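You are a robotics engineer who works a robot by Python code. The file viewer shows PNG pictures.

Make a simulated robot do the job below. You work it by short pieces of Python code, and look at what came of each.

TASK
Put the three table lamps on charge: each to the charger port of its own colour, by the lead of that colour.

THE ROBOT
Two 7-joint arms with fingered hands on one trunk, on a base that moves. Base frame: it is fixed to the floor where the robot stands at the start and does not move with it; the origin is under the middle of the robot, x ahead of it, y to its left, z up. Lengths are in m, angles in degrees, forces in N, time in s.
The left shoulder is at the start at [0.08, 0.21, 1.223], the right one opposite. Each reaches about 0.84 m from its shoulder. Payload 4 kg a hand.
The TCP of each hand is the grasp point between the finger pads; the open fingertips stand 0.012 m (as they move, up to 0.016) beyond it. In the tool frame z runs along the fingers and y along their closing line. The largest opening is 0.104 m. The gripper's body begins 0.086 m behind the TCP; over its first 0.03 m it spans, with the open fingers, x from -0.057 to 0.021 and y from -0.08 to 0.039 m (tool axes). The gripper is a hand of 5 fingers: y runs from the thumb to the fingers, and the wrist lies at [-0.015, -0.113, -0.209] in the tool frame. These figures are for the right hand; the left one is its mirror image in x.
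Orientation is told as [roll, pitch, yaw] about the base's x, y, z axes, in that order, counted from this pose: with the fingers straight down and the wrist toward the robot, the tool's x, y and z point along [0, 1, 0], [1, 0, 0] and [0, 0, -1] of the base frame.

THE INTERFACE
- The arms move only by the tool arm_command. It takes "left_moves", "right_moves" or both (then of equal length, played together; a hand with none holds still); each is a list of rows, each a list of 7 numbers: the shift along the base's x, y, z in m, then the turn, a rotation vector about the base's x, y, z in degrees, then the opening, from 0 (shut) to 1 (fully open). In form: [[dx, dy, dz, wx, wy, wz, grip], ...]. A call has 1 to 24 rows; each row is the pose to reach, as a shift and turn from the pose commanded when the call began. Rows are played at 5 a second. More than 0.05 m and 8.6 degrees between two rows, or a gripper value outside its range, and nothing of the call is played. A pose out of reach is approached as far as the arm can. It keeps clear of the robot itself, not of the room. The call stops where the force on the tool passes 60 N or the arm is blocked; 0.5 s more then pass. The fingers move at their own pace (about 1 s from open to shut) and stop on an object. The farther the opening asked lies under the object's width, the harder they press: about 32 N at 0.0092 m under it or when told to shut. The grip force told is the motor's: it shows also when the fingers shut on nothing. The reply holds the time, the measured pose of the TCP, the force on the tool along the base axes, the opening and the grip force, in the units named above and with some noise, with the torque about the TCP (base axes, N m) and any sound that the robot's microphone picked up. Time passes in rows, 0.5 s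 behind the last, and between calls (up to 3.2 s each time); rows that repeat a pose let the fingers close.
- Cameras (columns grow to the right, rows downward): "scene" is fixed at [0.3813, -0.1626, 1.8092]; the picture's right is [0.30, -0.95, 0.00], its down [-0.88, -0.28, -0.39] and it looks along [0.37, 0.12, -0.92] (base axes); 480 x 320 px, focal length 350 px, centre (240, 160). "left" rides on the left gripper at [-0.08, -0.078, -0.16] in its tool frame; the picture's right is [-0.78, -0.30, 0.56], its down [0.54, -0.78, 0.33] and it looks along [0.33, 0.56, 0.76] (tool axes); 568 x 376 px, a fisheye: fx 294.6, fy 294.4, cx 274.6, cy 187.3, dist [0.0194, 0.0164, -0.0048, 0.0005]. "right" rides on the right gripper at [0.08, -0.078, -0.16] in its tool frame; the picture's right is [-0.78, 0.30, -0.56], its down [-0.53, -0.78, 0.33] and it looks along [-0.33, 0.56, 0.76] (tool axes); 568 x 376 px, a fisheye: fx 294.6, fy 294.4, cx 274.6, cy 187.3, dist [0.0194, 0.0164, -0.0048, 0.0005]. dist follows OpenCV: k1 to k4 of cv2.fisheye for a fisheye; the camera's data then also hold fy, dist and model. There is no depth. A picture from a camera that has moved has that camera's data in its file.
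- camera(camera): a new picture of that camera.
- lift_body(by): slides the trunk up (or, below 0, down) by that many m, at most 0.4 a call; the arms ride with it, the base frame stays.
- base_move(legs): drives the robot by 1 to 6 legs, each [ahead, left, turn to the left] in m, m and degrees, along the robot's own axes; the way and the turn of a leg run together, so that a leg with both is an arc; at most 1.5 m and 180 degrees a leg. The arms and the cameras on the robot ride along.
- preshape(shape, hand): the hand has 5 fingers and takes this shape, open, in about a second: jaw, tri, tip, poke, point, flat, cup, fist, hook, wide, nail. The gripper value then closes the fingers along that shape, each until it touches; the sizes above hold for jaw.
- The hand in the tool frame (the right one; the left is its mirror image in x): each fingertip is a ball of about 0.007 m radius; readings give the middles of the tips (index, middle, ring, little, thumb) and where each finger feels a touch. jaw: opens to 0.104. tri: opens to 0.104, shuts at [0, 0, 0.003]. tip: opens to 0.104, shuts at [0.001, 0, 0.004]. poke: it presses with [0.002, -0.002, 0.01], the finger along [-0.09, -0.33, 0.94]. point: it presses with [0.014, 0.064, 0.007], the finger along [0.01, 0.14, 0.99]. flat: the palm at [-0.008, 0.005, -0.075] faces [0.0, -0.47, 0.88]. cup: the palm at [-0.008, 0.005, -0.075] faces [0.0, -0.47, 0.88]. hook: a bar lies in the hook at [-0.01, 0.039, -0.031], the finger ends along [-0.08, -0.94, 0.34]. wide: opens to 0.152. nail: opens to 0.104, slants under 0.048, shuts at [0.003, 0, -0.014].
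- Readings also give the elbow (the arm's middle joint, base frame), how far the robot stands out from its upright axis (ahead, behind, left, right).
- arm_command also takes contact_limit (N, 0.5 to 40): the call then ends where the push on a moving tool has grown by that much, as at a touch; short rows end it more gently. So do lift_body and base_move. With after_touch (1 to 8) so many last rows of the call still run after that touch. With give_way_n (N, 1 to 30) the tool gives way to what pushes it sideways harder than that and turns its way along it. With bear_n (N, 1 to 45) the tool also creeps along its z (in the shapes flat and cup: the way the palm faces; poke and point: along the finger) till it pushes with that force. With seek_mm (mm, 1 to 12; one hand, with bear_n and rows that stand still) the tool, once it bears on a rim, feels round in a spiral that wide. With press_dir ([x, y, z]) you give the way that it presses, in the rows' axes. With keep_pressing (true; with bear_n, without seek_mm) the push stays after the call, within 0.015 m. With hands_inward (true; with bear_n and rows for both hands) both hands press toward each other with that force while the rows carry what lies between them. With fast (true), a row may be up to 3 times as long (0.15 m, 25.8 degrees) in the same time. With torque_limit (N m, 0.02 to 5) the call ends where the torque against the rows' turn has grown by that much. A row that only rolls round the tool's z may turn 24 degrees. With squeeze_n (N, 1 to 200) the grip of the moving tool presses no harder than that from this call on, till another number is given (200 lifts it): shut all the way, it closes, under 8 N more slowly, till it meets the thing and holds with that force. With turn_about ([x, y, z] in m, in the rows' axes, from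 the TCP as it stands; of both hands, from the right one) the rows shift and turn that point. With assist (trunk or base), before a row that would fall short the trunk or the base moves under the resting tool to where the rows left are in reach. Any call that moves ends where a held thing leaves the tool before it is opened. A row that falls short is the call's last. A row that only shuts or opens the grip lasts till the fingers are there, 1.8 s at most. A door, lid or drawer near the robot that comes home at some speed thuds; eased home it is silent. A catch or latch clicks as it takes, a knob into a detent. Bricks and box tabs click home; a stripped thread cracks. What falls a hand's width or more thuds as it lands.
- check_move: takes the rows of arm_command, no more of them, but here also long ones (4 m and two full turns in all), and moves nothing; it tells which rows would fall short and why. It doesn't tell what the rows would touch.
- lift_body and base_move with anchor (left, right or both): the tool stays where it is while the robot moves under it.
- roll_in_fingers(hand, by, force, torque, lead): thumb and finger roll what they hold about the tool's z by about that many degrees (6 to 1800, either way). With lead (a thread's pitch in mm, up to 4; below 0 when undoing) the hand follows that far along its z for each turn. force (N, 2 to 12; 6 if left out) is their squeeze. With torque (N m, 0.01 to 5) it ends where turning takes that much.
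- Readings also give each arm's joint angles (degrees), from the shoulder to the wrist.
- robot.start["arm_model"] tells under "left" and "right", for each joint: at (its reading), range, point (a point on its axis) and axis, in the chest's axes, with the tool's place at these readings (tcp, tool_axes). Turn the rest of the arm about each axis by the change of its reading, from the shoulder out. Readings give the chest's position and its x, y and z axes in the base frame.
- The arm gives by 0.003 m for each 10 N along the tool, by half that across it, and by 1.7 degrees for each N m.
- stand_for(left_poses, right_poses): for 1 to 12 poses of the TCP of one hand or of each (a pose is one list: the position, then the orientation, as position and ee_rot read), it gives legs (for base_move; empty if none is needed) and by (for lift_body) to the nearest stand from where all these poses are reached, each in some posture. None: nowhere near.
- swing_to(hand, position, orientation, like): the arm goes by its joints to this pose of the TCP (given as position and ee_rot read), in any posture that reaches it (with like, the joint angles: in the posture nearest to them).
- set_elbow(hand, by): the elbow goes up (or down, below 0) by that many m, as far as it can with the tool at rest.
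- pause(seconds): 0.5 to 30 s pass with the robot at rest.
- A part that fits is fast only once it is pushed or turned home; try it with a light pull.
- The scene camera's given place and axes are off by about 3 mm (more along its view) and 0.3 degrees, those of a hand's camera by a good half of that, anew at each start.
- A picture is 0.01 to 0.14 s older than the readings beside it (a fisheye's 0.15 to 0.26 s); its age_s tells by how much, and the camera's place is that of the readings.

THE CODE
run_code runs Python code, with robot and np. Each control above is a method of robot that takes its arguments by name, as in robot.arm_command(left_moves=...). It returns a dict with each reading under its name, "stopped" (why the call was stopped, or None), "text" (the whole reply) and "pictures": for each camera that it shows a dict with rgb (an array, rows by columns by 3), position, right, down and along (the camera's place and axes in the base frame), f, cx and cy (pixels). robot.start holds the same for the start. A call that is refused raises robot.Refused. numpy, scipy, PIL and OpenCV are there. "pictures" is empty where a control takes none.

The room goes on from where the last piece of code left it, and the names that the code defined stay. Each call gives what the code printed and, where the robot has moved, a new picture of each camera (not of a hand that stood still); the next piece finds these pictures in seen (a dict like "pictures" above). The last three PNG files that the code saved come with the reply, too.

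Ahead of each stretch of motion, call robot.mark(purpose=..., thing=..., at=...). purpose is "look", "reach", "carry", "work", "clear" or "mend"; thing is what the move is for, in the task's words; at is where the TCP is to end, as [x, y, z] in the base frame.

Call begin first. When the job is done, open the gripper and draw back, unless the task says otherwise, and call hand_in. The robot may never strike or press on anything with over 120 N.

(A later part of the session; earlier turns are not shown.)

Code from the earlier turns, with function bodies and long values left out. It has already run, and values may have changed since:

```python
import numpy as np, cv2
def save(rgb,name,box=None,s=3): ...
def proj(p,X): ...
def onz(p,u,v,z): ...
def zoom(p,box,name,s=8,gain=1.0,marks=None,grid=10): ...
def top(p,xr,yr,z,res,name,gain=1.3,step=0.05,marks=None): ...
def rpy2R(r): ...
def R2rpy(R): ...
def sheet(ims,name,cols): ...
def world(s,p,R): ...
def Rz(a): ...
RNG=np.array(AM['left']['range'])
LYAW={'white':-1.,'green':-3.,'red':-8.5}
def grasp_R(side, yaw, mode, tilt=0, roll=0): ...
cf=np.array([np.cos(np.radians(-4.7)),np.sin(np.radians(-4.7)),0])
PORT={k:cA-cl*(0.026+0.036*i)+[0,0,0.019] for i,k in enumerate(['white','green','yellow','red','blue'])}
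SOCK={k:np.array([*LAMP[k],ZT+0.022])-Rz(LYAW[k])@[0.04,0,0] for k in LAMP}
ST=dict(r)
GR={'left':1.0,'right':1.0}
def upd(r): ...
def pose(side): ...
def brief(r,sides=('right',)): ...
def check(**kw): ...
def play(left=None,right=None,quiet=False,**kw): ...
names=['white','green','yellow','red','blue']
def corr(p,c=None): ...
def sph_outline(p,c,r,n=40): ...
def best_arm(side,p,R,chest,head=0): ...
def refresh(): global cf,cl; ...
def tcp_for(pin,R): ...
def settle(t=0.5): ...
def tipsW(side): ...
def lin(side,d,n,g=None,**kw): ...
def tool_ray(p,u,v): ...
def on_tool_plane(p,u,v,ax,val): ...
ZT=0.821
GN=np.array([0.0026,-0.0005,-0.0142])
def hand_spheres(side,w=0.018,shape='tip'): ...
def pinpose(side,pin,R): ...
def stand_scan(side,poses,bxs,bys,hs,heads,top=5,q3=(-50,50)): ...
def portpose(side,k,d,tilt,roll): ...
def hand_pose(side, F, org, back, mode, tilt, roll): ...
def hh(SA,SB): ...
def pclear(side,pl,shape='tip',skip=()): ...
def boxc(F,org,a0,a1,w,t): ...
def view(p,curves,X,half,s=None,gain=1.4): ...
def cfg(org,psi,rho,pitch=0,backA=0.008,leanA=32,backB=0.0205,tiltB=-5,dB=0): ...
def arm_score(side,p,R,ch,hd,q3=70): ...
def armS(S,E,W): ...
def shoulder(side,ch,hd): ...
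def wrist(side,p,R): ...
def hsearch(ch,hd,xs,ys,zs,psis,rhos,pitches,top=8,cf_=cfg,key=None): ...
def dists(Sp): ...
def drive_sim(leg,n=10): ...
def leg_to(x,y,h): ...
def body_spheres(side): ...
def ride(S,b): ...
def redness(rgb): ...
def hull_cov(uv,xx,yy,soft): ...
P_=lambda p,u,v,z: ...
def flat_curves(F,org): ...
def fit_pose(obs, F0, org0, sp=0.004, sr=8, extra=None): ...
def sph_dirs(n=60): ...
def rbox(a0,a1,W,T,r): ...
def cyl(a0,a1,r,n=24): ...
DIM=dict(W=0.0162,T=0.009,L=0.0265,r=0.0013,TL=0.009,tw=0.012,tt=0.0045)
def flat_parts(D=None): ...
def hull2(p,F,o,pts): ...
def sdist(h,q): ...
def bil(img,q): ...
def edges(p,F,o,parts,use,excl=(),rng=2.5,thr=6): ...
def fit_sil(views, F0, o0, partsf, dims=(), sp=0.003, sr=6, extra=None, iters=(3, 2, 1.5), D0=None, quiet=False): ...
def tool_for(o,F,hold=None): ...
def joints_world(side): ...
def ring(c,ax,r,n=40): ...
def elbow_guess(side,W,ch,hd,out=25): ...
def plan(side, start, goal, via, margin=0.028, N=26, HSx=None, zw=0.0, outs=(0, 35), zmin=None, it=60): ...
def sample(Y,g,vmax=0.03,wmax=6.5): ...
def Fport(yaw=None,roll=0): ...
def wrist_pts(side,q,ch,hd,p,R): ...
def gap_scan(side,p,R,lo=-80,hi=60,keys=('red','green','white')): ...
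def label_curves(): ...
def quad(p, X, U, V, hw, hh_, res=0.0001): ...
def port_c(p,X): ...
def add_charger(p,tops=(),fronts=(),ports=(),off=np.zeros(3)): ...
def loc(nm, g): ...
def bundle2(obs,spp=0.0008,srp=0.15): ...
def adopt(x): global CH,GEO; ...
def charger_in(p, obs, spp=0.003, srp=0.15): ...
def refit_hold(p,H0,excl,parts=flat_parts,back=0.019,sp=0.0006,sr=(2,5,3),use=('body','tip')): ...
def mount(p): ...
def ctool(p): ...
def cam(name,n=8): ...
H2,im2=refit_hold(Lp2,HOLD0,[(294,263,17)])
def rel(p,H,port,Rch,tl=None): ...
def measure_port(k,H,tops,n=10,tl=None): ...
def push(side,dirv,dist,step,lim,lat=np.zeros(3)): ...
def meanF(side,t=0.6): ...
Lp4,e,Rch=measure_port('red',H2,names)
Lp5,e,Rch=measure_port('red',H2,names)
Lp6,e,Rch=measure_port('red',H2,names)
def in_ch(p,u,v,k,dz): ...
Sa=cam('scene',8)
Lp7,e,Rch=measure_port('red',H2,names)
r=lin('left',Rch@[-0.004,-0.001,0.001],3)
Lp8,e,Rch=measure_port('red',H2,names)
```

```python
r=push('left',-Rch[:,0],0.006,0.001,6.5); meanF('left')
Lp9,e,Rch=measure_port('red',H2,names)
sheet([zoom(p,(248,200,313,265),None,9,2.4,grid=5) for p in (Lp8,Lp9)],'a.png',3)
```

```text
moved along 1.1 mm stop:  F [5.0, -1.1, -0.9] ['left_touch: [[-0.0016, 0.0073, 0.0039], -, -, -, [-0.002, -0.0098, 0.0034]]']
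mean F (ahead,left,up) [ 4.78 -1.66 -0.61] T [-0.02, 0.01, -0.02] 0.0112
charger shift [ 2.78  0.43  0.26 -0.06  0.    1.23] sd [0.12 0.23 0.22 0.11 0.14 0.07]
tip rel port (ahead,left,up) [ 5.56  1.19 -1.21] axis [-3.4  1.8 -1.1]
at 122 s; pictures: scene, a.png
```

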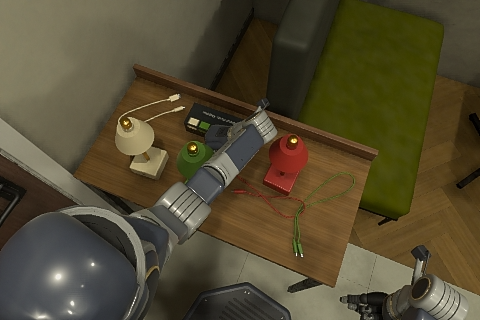

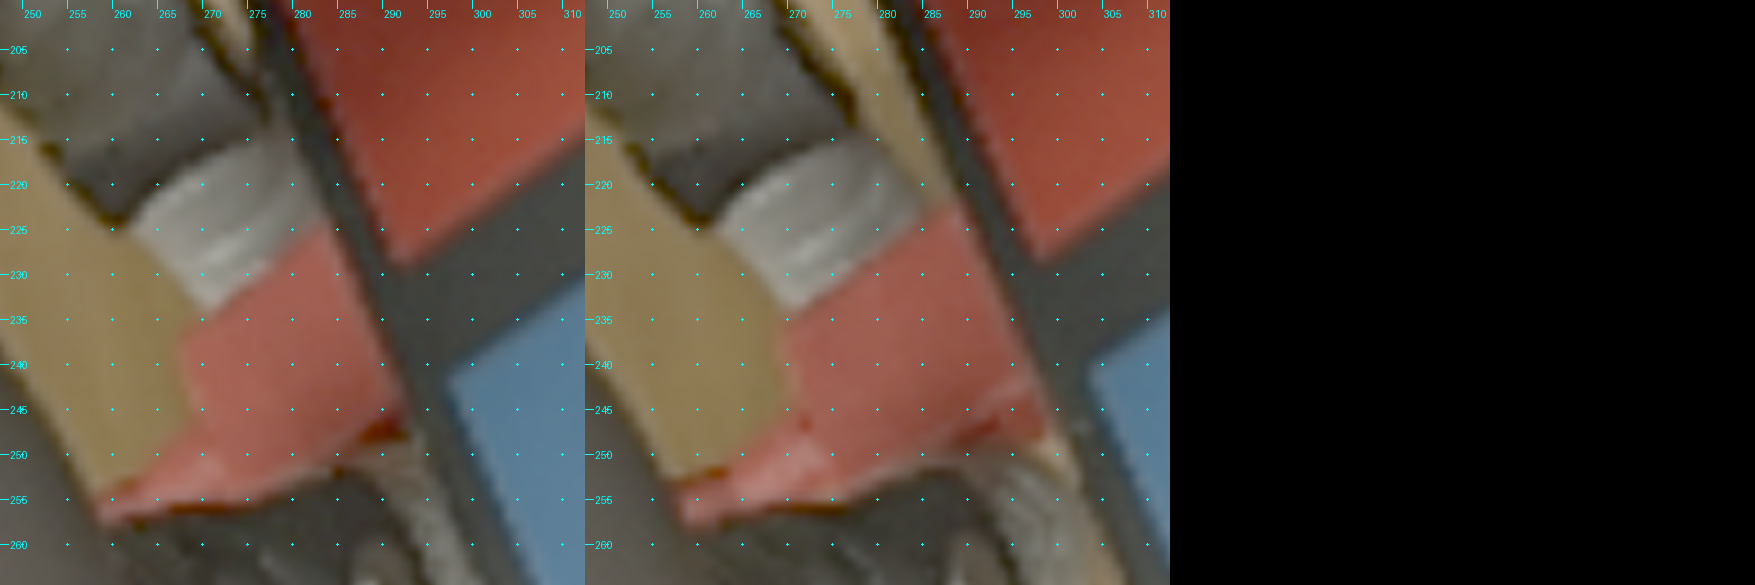

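```python
import io,contextlib
def quiet(f,*a,**k):
    with contextlib.redirect_stdout(io.StringIO()): return f(*a,**k)
def depth_fit(p,k,excl,parts=flat_parts):
    ob=add_charger(p,names); Pn,Rc=quiet(charger_in,p,ob); F=Rc@np.diag([1,-1,-1.]); pc=corr(p); out=[]
    # rear edge of the top face, left half; and left edge
    img=p['rgb'].astype(float); z=Pn[k][2]+DIM['T']/2-0.0005
    s=np.arange(-0.040,-0.022,0.0001); res=[]
    for l in (0.0048,0.0055,0.006):
        q=proj(pc,Pn[k]+np.outer(s,Rc[:,0])+Rc[:,1]*l+Rc[:,2]*(DIM['T']/2-0.0005)); S=bil(img,q); g=np.linalg.norm(S[10:]-S[:-10],axis=1); res.append(s[5:-5][g.argmax()])
    t=np.arange(0.003,0.012,0.0001); r2=[]
    for a in (-0.026,-0.023,-0.02):
        q=proj(pc,Pn[k]+np.outer(t,Rc[:,1])+Rc[:,0]*a+Rc[:,2]*(DIM['T']/2-0.0005)); S=bil(img,q); g=np.linalg.norm(S[10:]-S[:-10],axis=1); r2.append(t[5:-5][g.argmax()])
    return (np.array(res)*1000).round(1),(np.array(r2)*1000).round(1)
for p in (Lp4,Lp5,Lp6,Lp7,Lp8,Lp9): print(depth_fit(p,'red',None))
```

```text
(array([-35.3, -35.1, -35.1]), array([7.8, 8. , 8. ]))
(array([-36. , -34.3, -34.1]), array([10.8,  7.7,  7.5]))
(array([-31.2, -31.1, -31. ]), array([7.1, 7.1, 7.1]))
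(array([-29.6, -29.8, -29.8]), array([11.4,  8. ,  7.6]))
(array([-30.4, -30.4, -30.2]), array([7.4, 7.4, 7. ]))
(array([-32.3, -32.4, -32.4]), array([9.1, 9.1, 8.9]))
at 122 s; pictures: none, as the robot has not moved
```

```python
n=8; rws=[[*map(float,Rch@np.array([0.0085,-0.001,0.004])*(i+1)/n),0,0,0,0.0] for i in range(n)]
r=upd(robot.arm_command(left_moves=rws,contact_limit=15)); print(r['stopped'],[l for l in r['text'].split('\n') if 'heard' in l]); meanF('left')
Lp10,e,Rch=measure_port('red',H2,names); print(depth_fit(Lp10,'red',None))
```

```text
None []
mean F (ahead,left,up) [-4.9   1.34 -2.36] T [0.08, 0.03, 0.03] 0.0114
charger shift [ 1.95 -0.3   0.57  0.04 -0.01  1.13] sd [0.12 0.2  0.19 0.1  0.14 0.06]
tip rel port (ahead,left,up) [8.49 0.65 0.01] axis [-3.5  2.4 -0.5]
(array([-32.8, -32.3, -32.4]), array([10.2, 10. ,  9.9]))
at 124 s; pictures: scene
```

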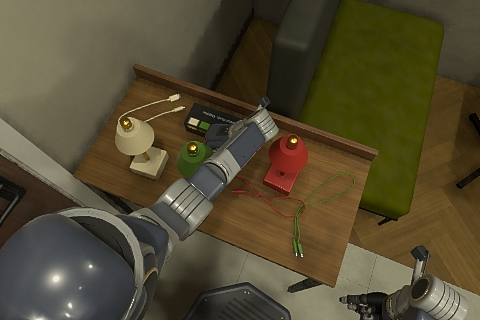

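```python
r=lin('left',Rch@[0.0005,0.0007,-0.003],3); f=meanF('left')
Lp11,e,Rch=measure_port('red',H2,names); print(depth_fit(Lp11,'red',None))
```

```text
mean F (ahead,left,up) [-5.44  0.37 -1.08] T [0.02, 0.02, 0.02] 0.0109
charger shift [ 1.88  0.69  0.42  0.05 -0.03  1.18] sd [0.12 0.2  0.19 0.1  0.14 0.06]
tip rel port (ahead,left,up) [ 8.98  1.15 -1.76] axis [-3.5  2.3 -0.6]
(array([-31.6, -30.9, -31. ]), array([10. ,  9.7,  9.3]))
at 126 s; pictures: scene
```

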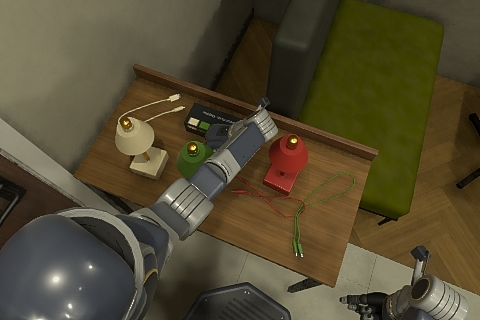

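```python
r=lin('left',Rch@[0.003,-0.0003,-0.0012],4); print([l for l in r['text'].split('\n') if 'heard' in l],r['left_force']); f=meanF('left'); print(ST['left_touch'])
Lp12,e,Rch=measure_port('red',H2,names); print(depth_fit(Lp12,'red',None))
sheet([zoom(p,(243,200,308,265),None,9,2.4,grid=5) for p in (Lp8,Lp11,Lp12)],'a.png',3)
```

```text
[] [-8.1, 1.9, -0.1]
mean F (ahead,left,up) [-8.18  1.08 -0.56] T [0.02, 0.0, 0.06] 0.0099
[[0.0001, 0.0075, 0.004], None, None, None, [0.0006, -0.0091, 0.0031]]
charger shift [ 2.31  0.07  1.04 -0.02  0.03  1.09] sd [0.12 0.2  0.19 0.1  0.14 0.06]
tip rel port (ahead,left,up) [10.1   0.89 -2.74] axis [-3.5  2.4 -0.5]
(array([-30.3, -29.6, -29.7]), array([9.5, 9.4, 8.8]))
at 127 s; pictures: scene, a.png
```

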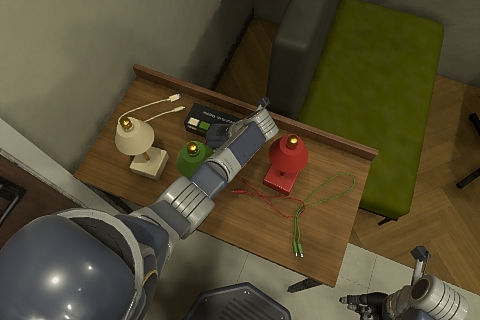

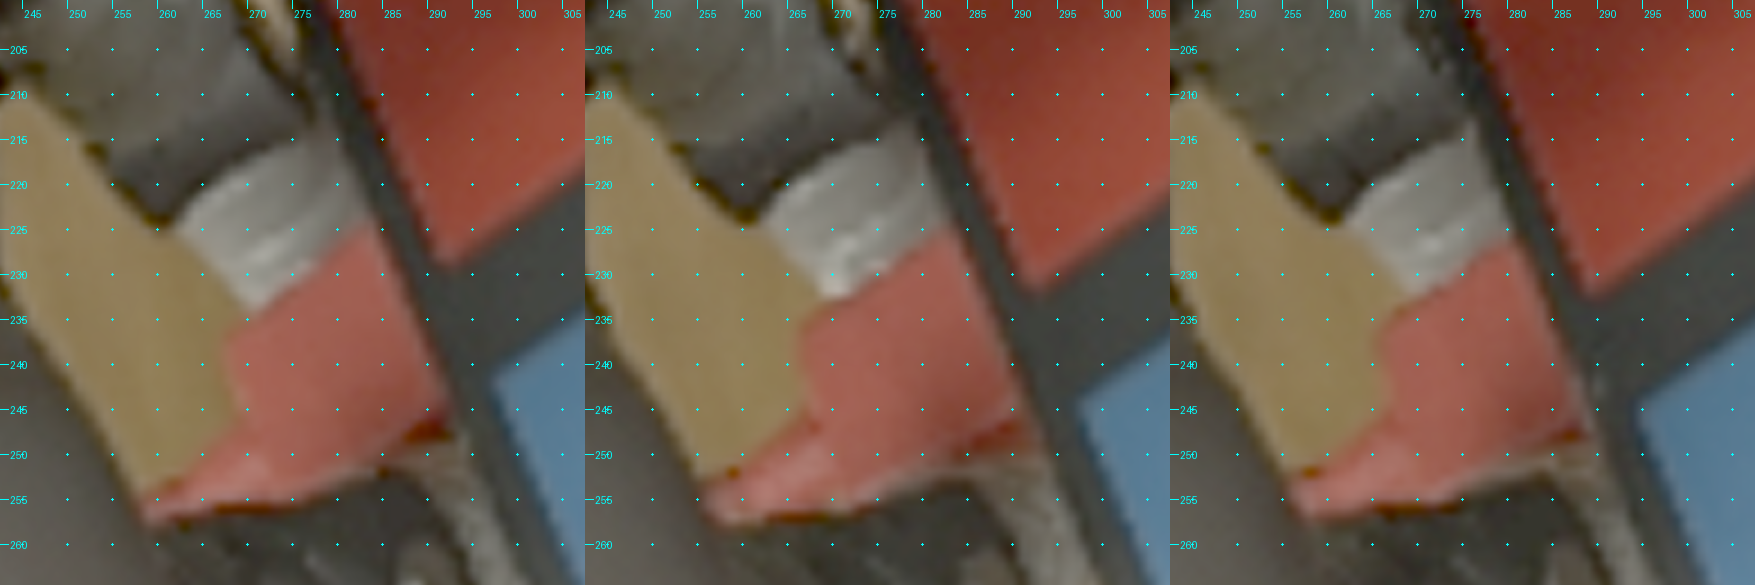

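```python
r=lin('left',Rch@[-0.005,0,0.0],2); print(r['left_force'])
pL,RL=pose('left')
Rg_=grasp_R('left',-28,'i',12,0); goal=(np.array([0.762,-0.005,0.965]),Rg_)
robot.mark(purpose='clear',thing='red lead, charger plug',at=list(goal[0]))
up=(pL+[-0.003,0,0.025],RL)
HSo=hand_spheres('left',0.026)
Y=plan('left',up,goal,[(pL+[0,-0.005,0.06],RL),(pL+[-0.005,-0.015,0.10],grasp_R('left',-15,'i',0))],HSx=HSo,margin=0.02); pl=sample(Y,0.24,0.025,5)
pl=[(pL,RL,0.24),(pL+[-0.001,0,0.004],RL,0.24),(pL+[-0.002,0,0.013],RL,0.24),(up[0],RL,0.24)]+pl
pclear('left',pl); check(left=pl)
```

```text
[-3.4, 0.6, -0.1]
left 14 0:charger 2:charger 6:charger 11:charger 19:charger 19:green 25:green 29:red 31:red 30:green 24:green 16:green 6:green -4:green
every row is in reach
left fingertips at the last pose, as now bent (base frame): [[0.77, 0.005, 0.962], [0.743, 0.002, 1.022], [0.727, 0.01, 1.025], [0.715, 0.015, 1.027], [0.757, -0.017, 0.963]]
at 128 s; pictures: scene
```

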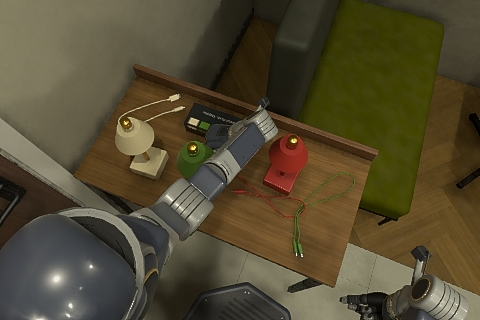

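```python
res=[]
for x in (0.77,0.79,0.81):
  for y in (-0.03,-0.01,0.01,0.04):
    for z in (0.95,0.98,1.01):
      for yw in (-20,-35,-50):
        for tl_ in (0,10):
            R=grasp_R('left',yw,'i',tl_); p=np.array([x,y,z]); c=min(v.min() for v in dists(world(HSo,p,R)).values()); cp=p+R@[-0.08,-0.078,-0.16]
            a=arm_score('left',p,R,np.array(ST['chest position']),-15.4)
            if c>0.025 and a and a[3]>0.025 and (PORT['red']-cp)@cf>0.02: res.append((z+0.3*abs(y-0.02)+0.0005*abs(yw),x,y,z,yw,tl_,round(c,3),cp.round(3)))
for r_ in sorted(res,key=lambda a:a[0])[:6]: print(r_)
```

```text
(0.99, 0.79, -0.03, 0.95, -50, 10, np.float64(0.031), array([ 0.763, -0.119,  1.121]))
(1.008, 0.77, 0.01, 0.98, -50, 0, np.float64(0.026), array([ 0.762, -0.101,  1.14 ]))
(1.008, 0.79, 0.01, 0.98, -50, 10, np.float64(0.025), array([ 0.763, -0.079,  1.151]))
(1.014, 0.77, -0.01, 0.98, -50, 0, np.float64(0.028), array([ 0.762, -0.121,  1.14 ]))
(1.014, 0.79, -0.01, 0.98, -50, 10, np.float64(0.032), array([ 0.763, -0.099,  1.151]))
(1.02, 0.77, -0.03, 0.98, -50, 0, np.float64(0.035), array([ 0.762, -0.141,  1.14 ]))
at 128 s; pictures: none, as the robot has not moved
```

```python
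goal=(np.array([0.785,-0.005,0.985]),grasp_R('left',-48,'i',8))
Y=plan('left',up,goal,[(pL+[0,-0.005,0.06],RL),(pL+[0.0,-0.015,0.10],grasp_R('left',-20,'i',0))],HSx=HSo,margin=0.025); pl=sample(Y,0.24,0.025,6)
pl=[(pL,RL,0.24),(pL+[-0.001,0,0.004],RL,0.24),(pL+[-0.002,0,0.013],RL,0.24),(up[0],RL,0.24)]+pl
pclear('left',pl)
robot.mark(purpose='clear',thing='red lead, charger plug',at=list(goal[0]))
r=play(left=pl); r=settle(); Lq=cam('left',16); Sq=cam('scene',12)
Pn,Rc_=charger_in(Lq,add_charger(Lq,names[2:],off=cf*0.002))
Fq=Rc_@np.diag([1,-1,-1.])
sheet([view(Lq,flat_curves(Fq,Pn['red']),Pn['red']-cf*0.015,36,gain=1.8),view(Lq,[],Pn['red']-cf*0.015,36,gain=1.8)],'a.png',2)
```

```text
left 16 0:charger 2:charger 6:charger 11:charger 16:charger 23:charger 25:green 25:green 25:green 27:green 29:green 30:green 32:green 33:green 33:green 32:green
stopped: None t 133.4
  left [0.7864, -0.0046, 0.9846] [-8.0, 0.1, 41.8] F [0.4, 0.2, -0.4] T [0.0, -0.04, 0.01] w 0.0259 gf 0.1 
   q [35.2, 9.4, -28.8, 91.0, -20.6, -70.8, 56.7] E [0.3829, 0.005, 1.1275]
  # left joints allow a turn about the tool's z of: [220.0, -140.0]
charger shift [ 3.22  0.34 -3.42 -0.07 -0.    0.87] sd [0.27 0.42 0.96 0.15 0.15 0.17]
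at 134 s; pictures: scene, left, a.png
```

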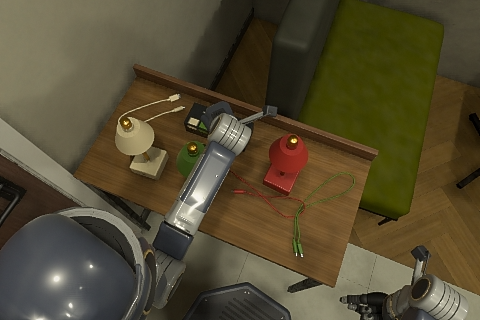

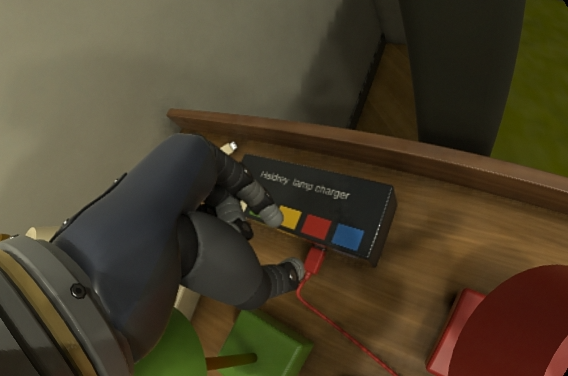

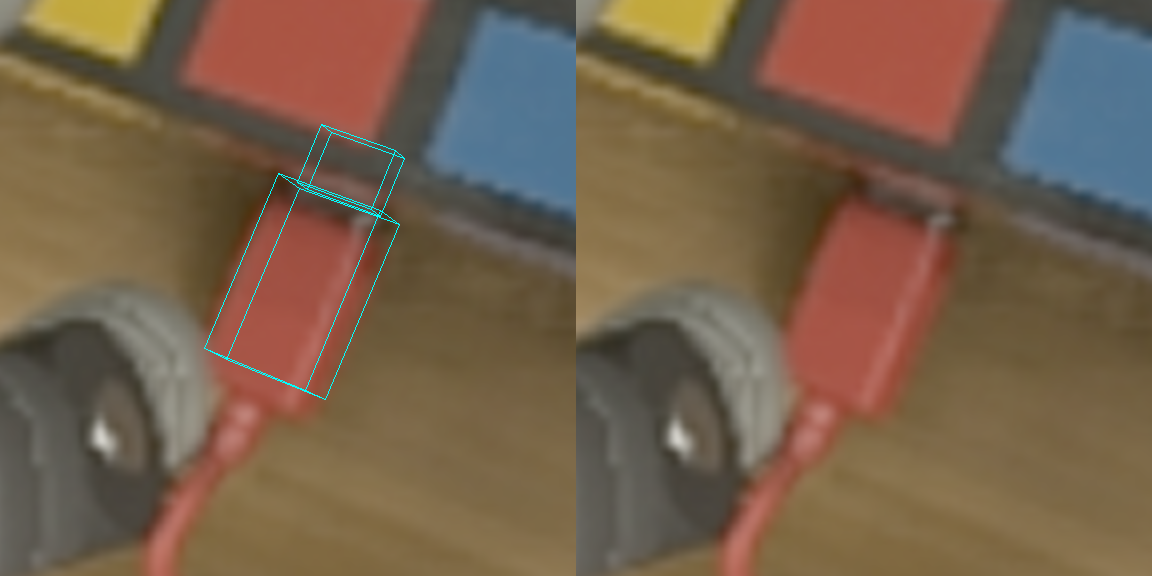

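```python
Rq=cam('right',12)
top(corr(Sq),(0.48,0.95),(-0.45,0.12),0.825,0.0006,'a.png',1.4,0.05)
top(corr(Rq),(0.48,0.95),(-0.45,0.12),0.825,0.0006,'b.png',1.4,0.05)
top(corr(Lq),(0.62,0.98),(-0.25,0.3),0.825,0.0006,'c.png',1.4,0.05)
```

```text
at 134 s; pictures: a.png, b.png, c.png
```

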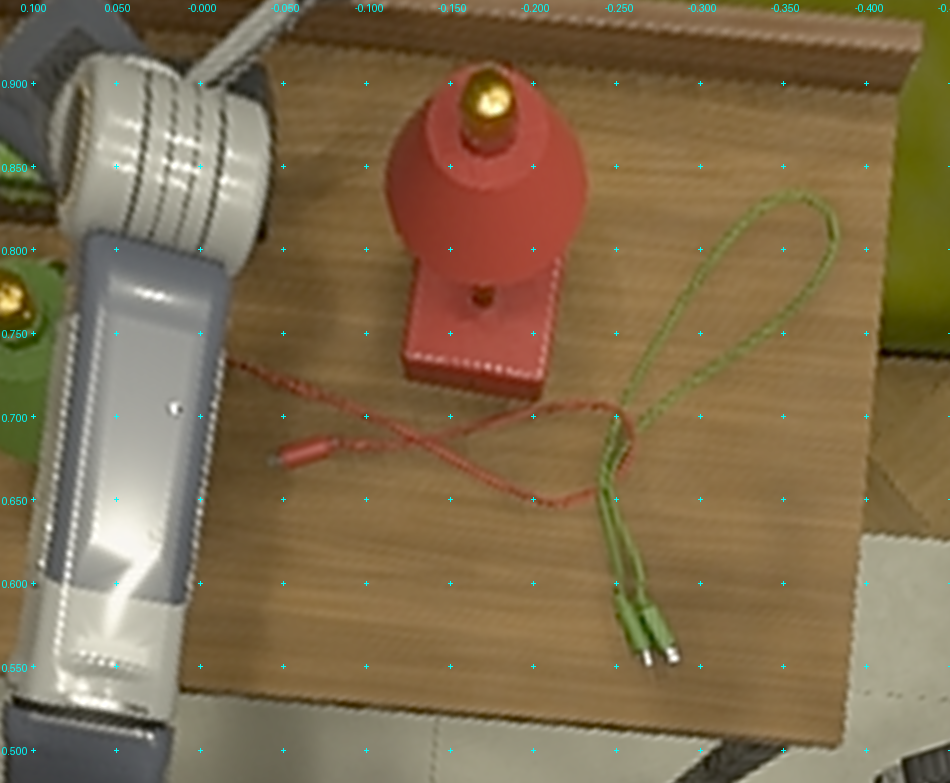

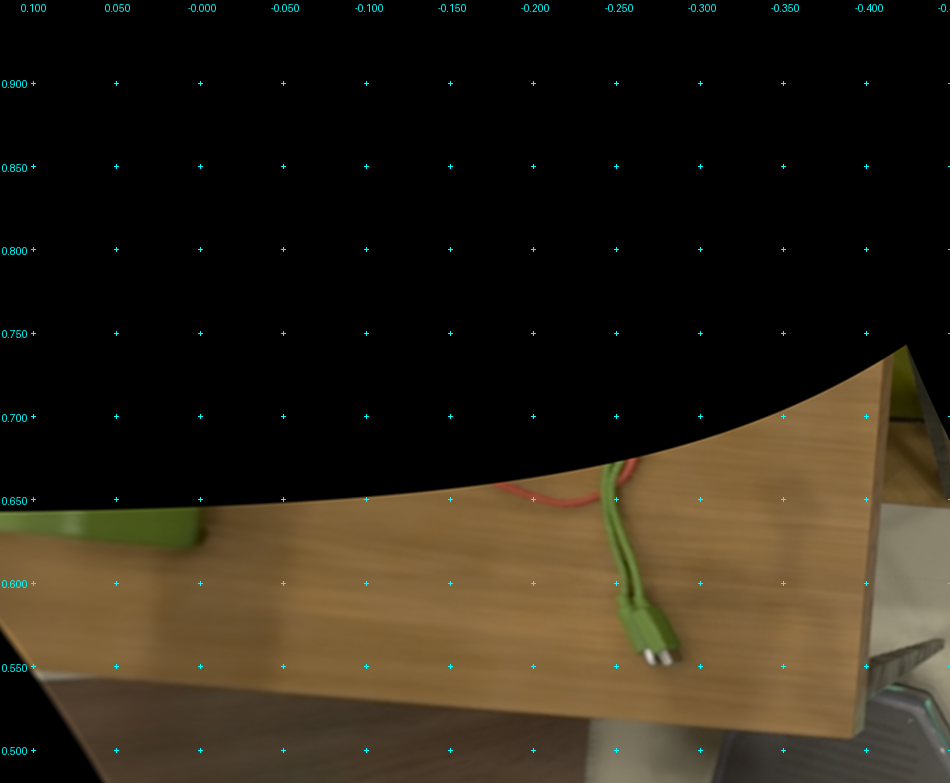

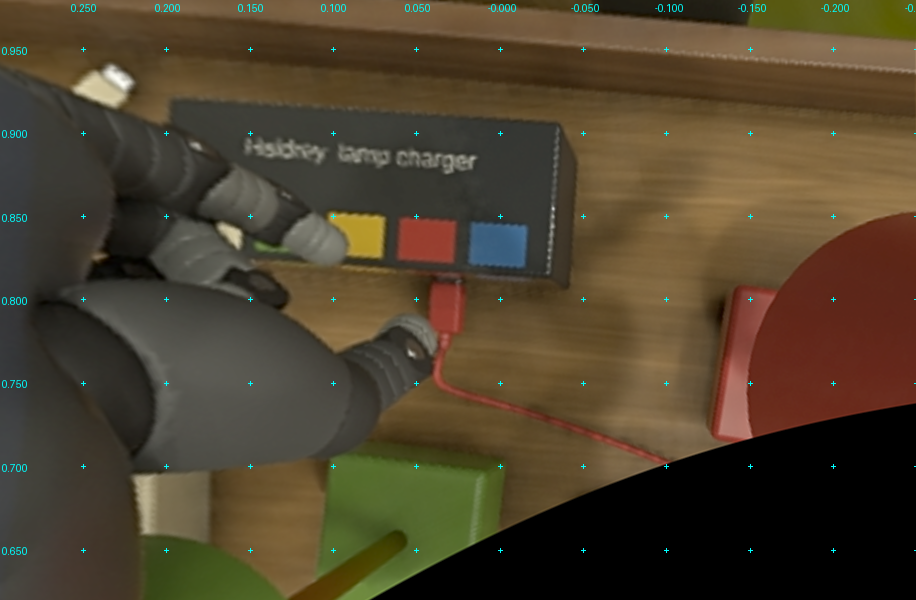

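```python
import inspect
ps=cam('scene',8); pl_=cam('left',8); pr_=cam('right',8)
save(ps['rgb'],'s.png',s=3); save(pl_['rgb'],'l.png',s=2); save(pr_['rgb'],'r.png',s=2)
```

```text
at 134 s; pictures: s.png, l.png, r.png
```

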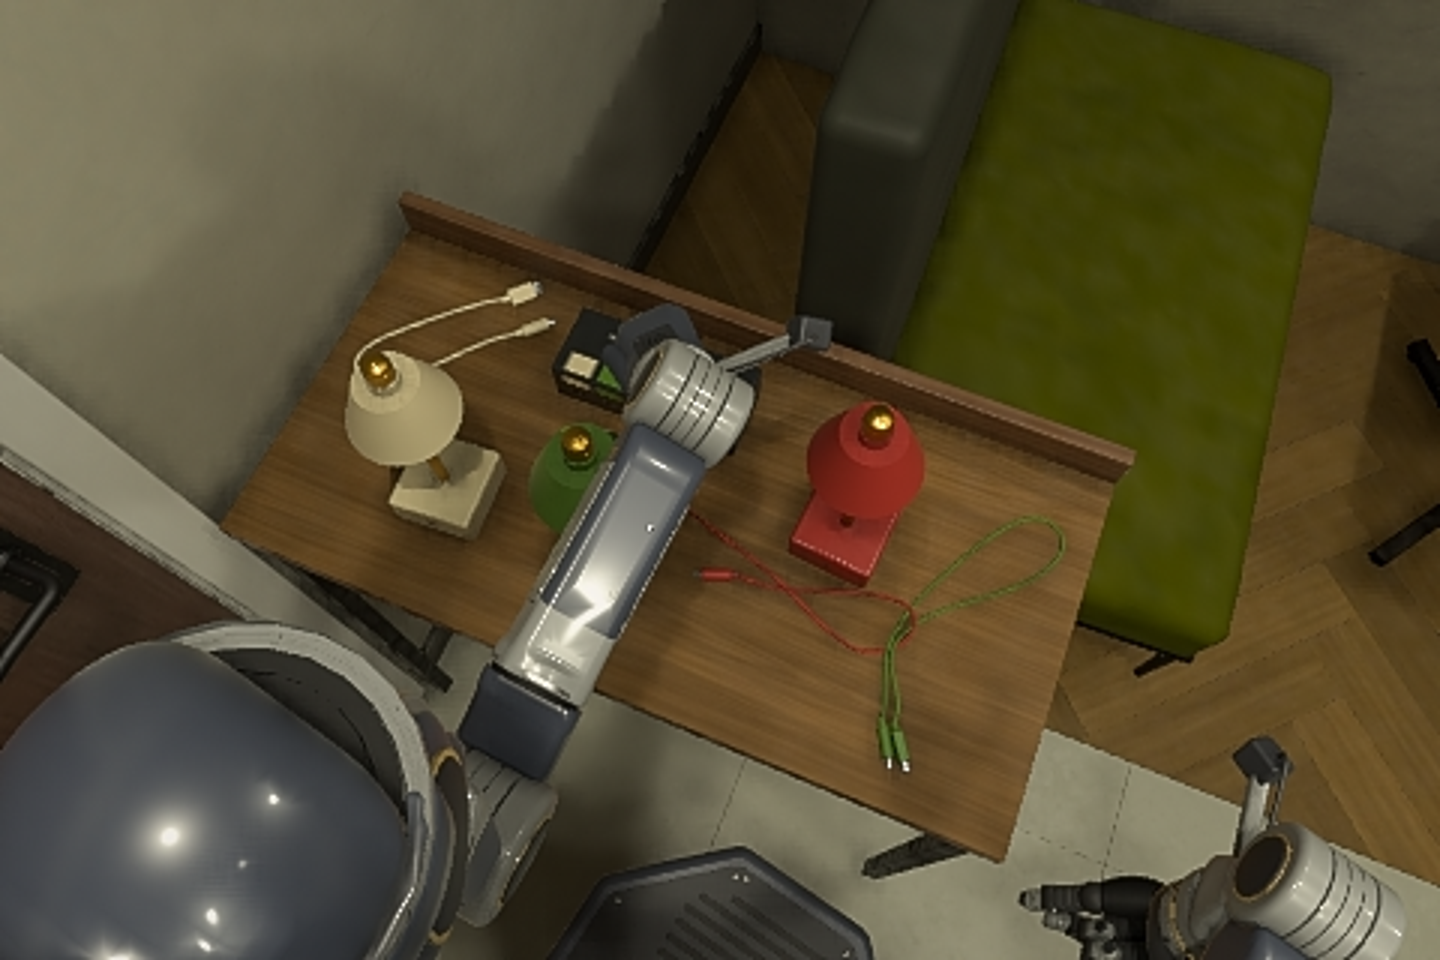

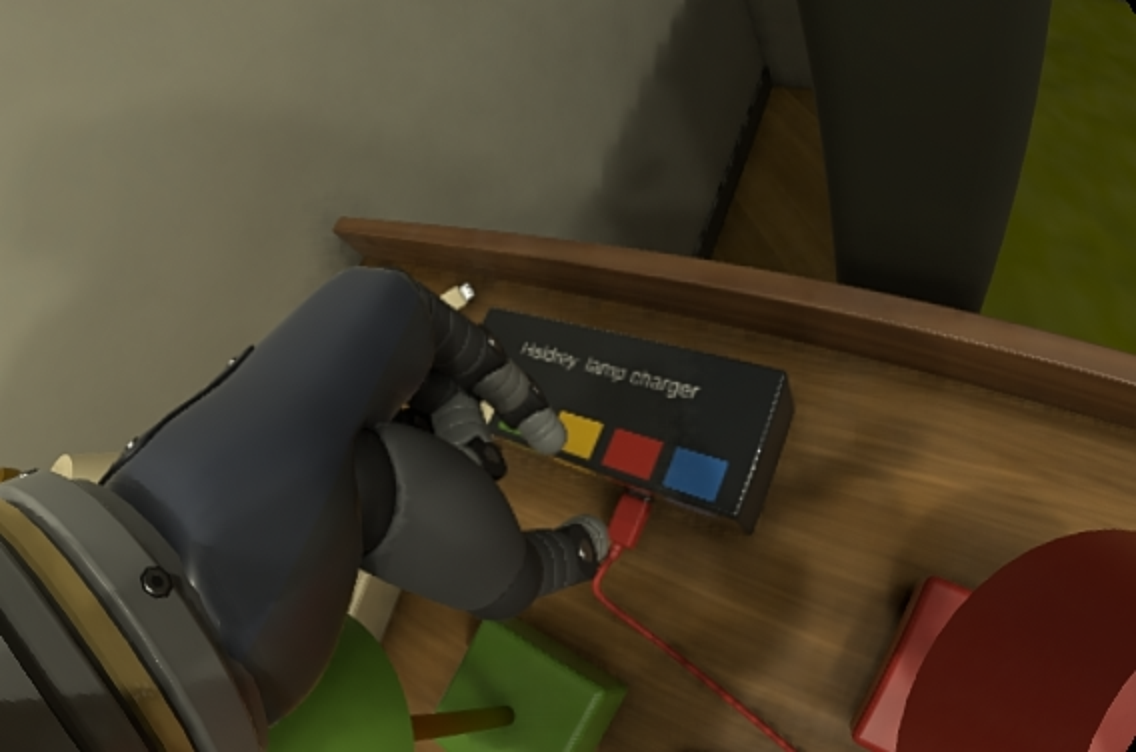

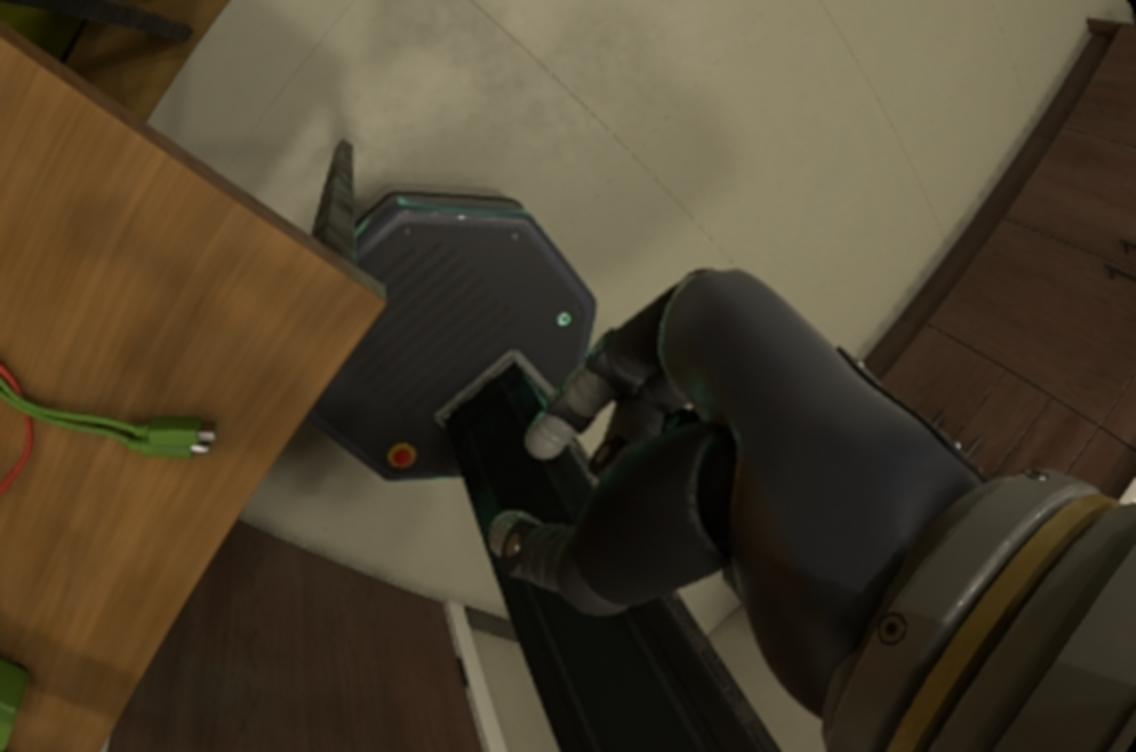

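```python
print(DIM)
top(ps,(0.54,0.88),(-0.40,0.0),0.826,0.0004,'t.png')
```

```text
{'W': 0.0164, 'T': 0.0093, 'L': 0.027, 'r': 0.0013, 'TL': 0.0093, 'tw': 0.012, 'tt': 0.0045}
at 134 s; pictures: t.png
```

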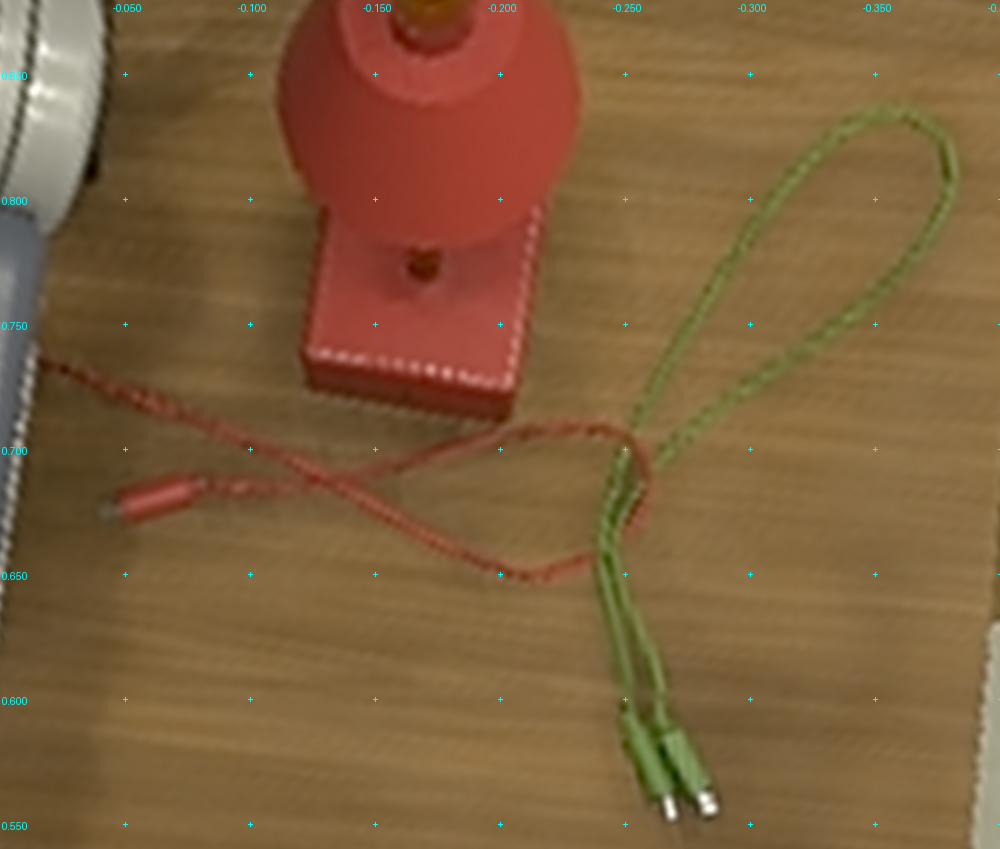

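```python
def GNs(side): return GN*[1 if side=='right' else -1,1,1]
def npose(side,pin,R): return np.array(pin)-R@GNs(side)
BD={'R':0.006,'L':0.028,'TL':0.0085,'tr':0.00275}
def bar_parts(D=None):
    D=D or BD
    return {'body':cyl(-D['L'],0,D['R']),'tip':cyl(0,D['TL'],D['tr']),'boot':cyl(-D['L']-0.008,-D['L'],0.003)}
def hcl(side,p,R,w=0.012,shape='nail',lim=0.04,skip=()):
    D=dists(world(hand_spheres(side,w,shape),p,R)); return {k:int(v.min()*1000) for k,v in D.items() if v.min()<lim and k not in skip}
yawb=108; cb=np.array([0.680,-0.0635,ZT+0.006])
ch=np.array(ST['chest position']);hd=ST['robot x, y, heading'][2]
ax=Rz(LYAW['red'])[:,0]
for tilt in (10,15,20,25):
    R=grasp_R('left',yawb,'l',tilt); p=npose('left',cb-Rz(yawb)[:,0]*0.003,R)
    a=arm_score('left',p,R,ch,hd); print('pick',tilt,hcl('left',p,R,0.022),a and (round(a[0]),a[1].round(),a[2].round(2),round(a[3],3),a[4]))
    for roll in (-20,0,20):
        R=grasp_R('left',LYAW['red'],'l',tilt,roll); p=npose('left',SOCK['red']-ax*0.017,R)
        a=arm_score('left',p,R,ch,hd); print('   sock',roll,R2rpy(R).round(),hcl('left',p,R),a and (round(a[0]),a[1].round(),a[2].round(2),round(a[3],3),a[4]))
print(ST['left_joint angles'],RNG)
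```

```text
pick 10 {'green_base': 16, 'table': -1} (29, array([-30.,  -3.,  19.,  69., -40., -51.,  63.]), array([0.32, 0.01, 1.12]), np.float64(0.094), np.int64(21))
   sock -20 [ 10. -20. -98.] {'green': -37, 'red': 8, 'red_base': 3, 'table': 13} (30, array([  18.,   21.,    4.,   37.,   58.,  -76., -131.]), array([ 0.44, -0.01,  1.14]), np.float64(-0.042), np.int64(18))
   sock 0 [ 10.   0. -98.] {'green': 10, 'red': 7, 'red_base': 3, 'table': 17} (30, array([   7.,   14.,    5.,   55.,   40.,  -68., -113.]), array([ 0.41, -0.02,  1.13]), np.float64(0.014), np.int64(14))
   sock 20 [ 10.  20. -98.] {'red': -16, 'red_base': -6, 'table': 12} (30, array([ -6.,  14.,   5.,  61.,  16., -65., -93.]), array([ 0.4 , -0.03,  1.13]), np.float64(0.016), np.int64(13))
pick 15 {'green_base': 20, 'red_base': 36, 'table': -1} (30, array([ -6.,  -1.,  -6.,  67., -44., -56.,  63.]), array([ 0.33, -0.  ,  1.12]), np.float64(0.086), np.int64(7))
   sock -20 [ 15. -20. -98.] {'green': -35, 'red': 12, 'red_base': 4, 'table': 13} (30, array([  18.,   17.,    4.,   41.,   61.,  -74., -135.]), array([ 0.42, -0.01,  1.13]), np.float64(-0.039), np.int64(16))
   sock 0 [ 15.  -0. -98.] {'green': 4, 'red': 11, 'red_base': 4, 'table': 17} (30, array([   6.,   11.,    5.,   59.,   41.,  -65., -116.]), array([ 0.39, -0.02,  1.12]), np.float64(0.007), np.int64(12))
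   sock 20 [ 15.  20. -98.] {'red': -5, 'red_base': -4, 'table': 12} (30, array([ -8.,  11.,   7.,  64.,  16., -61., -96.]), array([ 0.39, -0.03,  1.12]), np.float64(0.03), np.int64(11))
pick 20 {'green_base': 25, 'red_base': 31, 'table': -1} (28, array([-51.,   2.,  38.,  64., -48., -60.,  62.]), array([ 0.34, -0.01,  1.12]), np.float64(0.078), np.int64(4))
   sock -20 [ 20. -20. -98.] {'green': -32, 'red': 16, 'red_base': 6, 'table': 13} (30, array([  18.,   14.,    4.,   44.,   64.,  -72., -139.]), array([ 0.41, -0.01,  1.13]), np.float64(-0.035), np.int64(15))
   sock 0 [ 20.   0. -98.] {'green': 0, 'red': 16, 'red_base': 6, 'table': 17} (30, array([   5.,    8.,    7.,   61.,   44.,  -61., -121.]), array([ 0.38, -0.02,  1.12]), np.float64(0.003), np.int64(10))
   sock 20 [ 20.  20. -98.] {'red': 6, 'red_base': -3, 'table': 12} (29, array([-12.,   8.,  11.,  67.,  17., -57., -99.]), array([ 0.37, -0.03,  1.12]), np.float64(0.044), np.int64(8))
pick 25 {'green_base': 30, 'red_base': 26, 'table': -1} (30, array([-12.,   4.,  -6.,  60., -48., -65.,  64.]), array([ 0.36, -0.01,  1.12]), np.float64(0.071), np.int64(7))
   sock -20 [ 25. -20. -98.] {'green': -27, 'red': 20, 'red_base': 8, 'table': 13} (29, array([  29.,   11.,  -11.,   46.,   72.,  -67., -143.]), array([ 0.39, -0.  ,  1.12]), np.float64(-0.031), np.int64(13))
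   sock 0 [ 25.   0. -98.] {'green': -1, 'red': 20, 'red_base': 8, 'table': 17} (30, array([   3.,    5.,    8.,   63.,   47.,  -57., -126.]), array([ 0.36, -0.02,  1.12]), np.float64(0.002), np.int64(7))
   sock 20 [ 25.  20. -98.] {'red': 16, 'red_base': 0, 'table': 12} (29, array([ -20.,    5.,   19.,   69.,   18.,  -52., -103.]), array([ 0.36, -0.02,  1.12]), np.float64(0.058), np.int64(6))
[35.1, 9.5, -28.8, 91.0, -20.6, -71.0, 56.8] [[-107.  107.]
 [ -66.  124.]
 [-147.  147.]
 [   2.  147.]
 [-164.  164.]
 [-115.  115.]
 [-172.  172.]]
at 134 s; pictures: none, as the robot has not moved
```

```python
SOCK['red']=np.array([0.716,-0.164,0.845])
for tilt in (15,20,25,30):
    for roll in (5,10,15,20):
        R=grasp_R('left',LYAW['red'],'l',tilt,roll); o=[]
        for d in (0.019,0.04):
            p=npose('left',SOCK['red']-ax*d,R)
            a=arm_score('left',p,R,ch,hd); o.append((hcl('left',p,R,skip=('table',)),a and (round(a[0]),round(a[3]*1000),int(a[4]))))
        print(tilt,roll,o)
```

```text
15 5 [({'green': 24, 'red': 11, 'red_base': 2}, (30, 27, 11)), ({'green': 21, 'red': 26, 'red_base': 13}, (30, 24, 8))]
15 10 [({'red': 4, 'red_base': 0}, (30, 44, 11)), ({'red': 21, 'red_base': 11}, (29, 43, 8))]
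15 15 [({'red': -1, 'red_base': -2}, (30, 36, 11)), ({'red': 16, 'red_base': 10}, (30, 53, 7))]
15 20 [({'red': -6, 'red_base': -6}, (30, 29, 12)), ({'red': 14, 'red_base': 10}, (29, 47, 8))]
20 5 [({'green': 20, 'red': 16, 'red_base': 4}, (30, 23, 9)), ({'green': 20, 'red': 33, 'red_base': 16}, (30, 23, 5))]
20 10 [({'green': 39, 'red': 13, 'red_base': 1}, (30, 42, 9)), ({'green': 39, 'red': 29, 'red_base': 15}, (29, 42, 4))]
20 15 [({'red': 8, 'red_base': -1}, (30, 49, 9)), ({'red': 26, 'red_base': 14}, (30, 61, 5))]
20 20 [({'red': 5, 'red_base': -4}, (29, 43, 9)), ({'red': 24, 'red_base': 13}, (29, 62, 5))]
25 5 [({'green': 17, 'red': 20, 'red_base': 6}, (30, 21, 7)), ({'green': 21, 'red_base': 20}, (28, 24, 1))]
25 10 [({'green': 36, 'red': 21, 'red_base': 3}, (29, 39, 6)), ({'green': 39, 'red': 38, 'red_base': 18}, None)]
25 15 [({'red': 18, 'red_base': 1}, (30, 58, 6)), ({'red': 36, 'red_base': 17}, (29, 61, 1))]
25 20 [({'red': 16, 'red_base': -1}, (29, 56, 6)), ({'red': 35, 'red_base': 16}, (27, 75, 2))]
30 5 [({'green': 17, 'red': 25, 'red_base': 8}, (29, 20, 3)), ({'green': 23, 'red_base': 23}, (29, 27, 11))]
30 10 [({'green': 35, 'red': 26, 'red_base': 6}, (28, 38, 3)), ({'red_base': 22}, (29, 44, 14))]
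30 15 [({'red': 28, 'red_base': 3}, (30, 56, 3)), ({'red_base': 21}, (30, 61, 15))]
30 20 [({'red': 26, 'red_base': 1}, (28, 69, 3)), ({'red_base': 20}, (29, 79, 11))]
at 134 s; pictures: none, as the robot has not moved
```

```python
TILT=20
Rg=grasp_R('left',yawb,'l',TILT); ab=Rz(yawb)[:,0]; pg=npose('left',cb-ab*0.005,Rg)
print(hcl('left',*pose('left'),0.104,lim=0.06))
robot.mark(purpose='reach',thing='red lead, lamp plug',at=[float(x) for x in pg])
r=upd(robot.preshape(shape='nail',hand='left')); GR['left']=1.0; brief(r,('left',))
p,R=pose('left'); print(((tipsW('left')-p)@R).round(4))
pre=pg+[0,0,0.04]
HN=hand_spheres('left',0.04,'nail')
Y=plan('left',pose('left'),(pre,Rg),[(np.array([0.74,-0.045,0.96]),rpy2R([-3,8,32])),(pre+[0.005,0.002,0.045],Rg)],HSx=HN)
pl=sample(Y,[1,0.5,0.25,0.23,0.23]); pclear('left',pl,'nail'); check(left=pl)
```

```text
{'green': 33, 'red': 58}
stopped: None t 134.8
  left [0.7867, -0.0048, 0.9846] [-8.0, 0.1, 42.0] F [-0.3, -0.6, -0.8] T [0.0, -0.03, 0.02] w 0.0963 gf 0.1 
   q [35.1, 9.5, -28.9, 91.0, -20.6, -71.0, 56.9] E [0.3851, 0.0049, 1.1218]
[[-0.0001  0.0563  0.0033]
 [ 0.0089 -0.0028 -0.0466]
 [ 0.0246 -0.007  -0.0547]
 [ 0.0357 -0.0074 -0.0614]
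 [ 0.0002 -0.0592  0.0018]]
left 10 32:green 32:green 32:green 29:red 28:green 28:green 27:green 30:green 38:green 38:table
every row is in reach
left fingertips at the last pose, as now bent (base frame): [[0.73, -0.043, 0.852], [0.678, -0.069, 0.903], [0.67, -0.058, 0.916], [0.667, -0.051, 0.926], [0.622, -0.078, 0.853]]
at 137 s; pictures: scene, left
```

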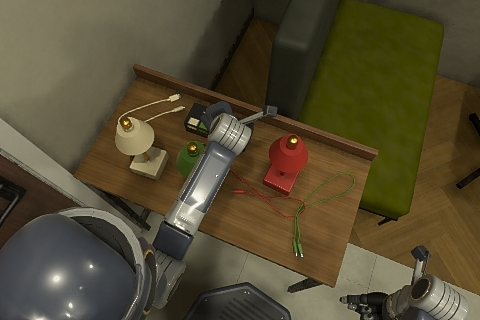

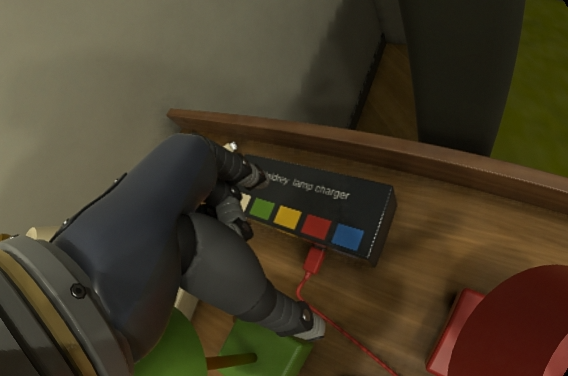

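```python
r=play(left=pl); settle()
p1=cam('left',8); pt,Rt=p1['tool']
print(((tipsW('left')-pose('left')[0])@pose('left')[1]).round(4))
Fb=Rz(yawb); ob=cb+ab*0.014
F,o,D,ims=fit_sil([(p1,('body',),())],Fb,ob,bar_parts,D0=BD,sp=0.004,sr=8,extra=lambda F,o:np.r_[(o[2]-ZT-0.006)/0.0005,F[2,0]/0.02,F[2,1]/0.01],iters=(5,3,2,1.5))
print(o,np.degrees(np.arctan2(F[1,0],F[0,0])))
ims[0].save('a.png'); save(p1['rgb'],'l.png',s=2)
```

```text
stopped: None t 141.5
  left [0.6798, -0.0612, 0.8569] [19.6, -0.3, 18.2] F [0.5, -0.7, 0.5] T [-0.01, -0.03, 0.01] w 0.0246 gf 0.2 
   q [26.4, -1.7, -39.3, 75.3, -44.7, -65.4, 56.2] E [0.3299, -0.0071, 1.1219]
  # left joints allow a turn about the tool's z of: [180.0, -100.0]
[[-0.0024  0.0201 -0.013 ]
 [ 0.0089 -0.0028 -0.0466]
 [ 0.0246 -0.007  -0.0547]
 [ 0.0357 -0.0074 -0.0614]
 [-0.0018 -0.0191 -0.0143]]
d [ 1.5 -0.5 -0.   0.   0.3 -2. ] sd [0.2 0.6 0.5 0.6 1.1 0.8] {}
[ 0.6771 -0.0506  0.827 ] 105.9745067564103
at 142 s; pictures: scene, left, a.png, l.png
```

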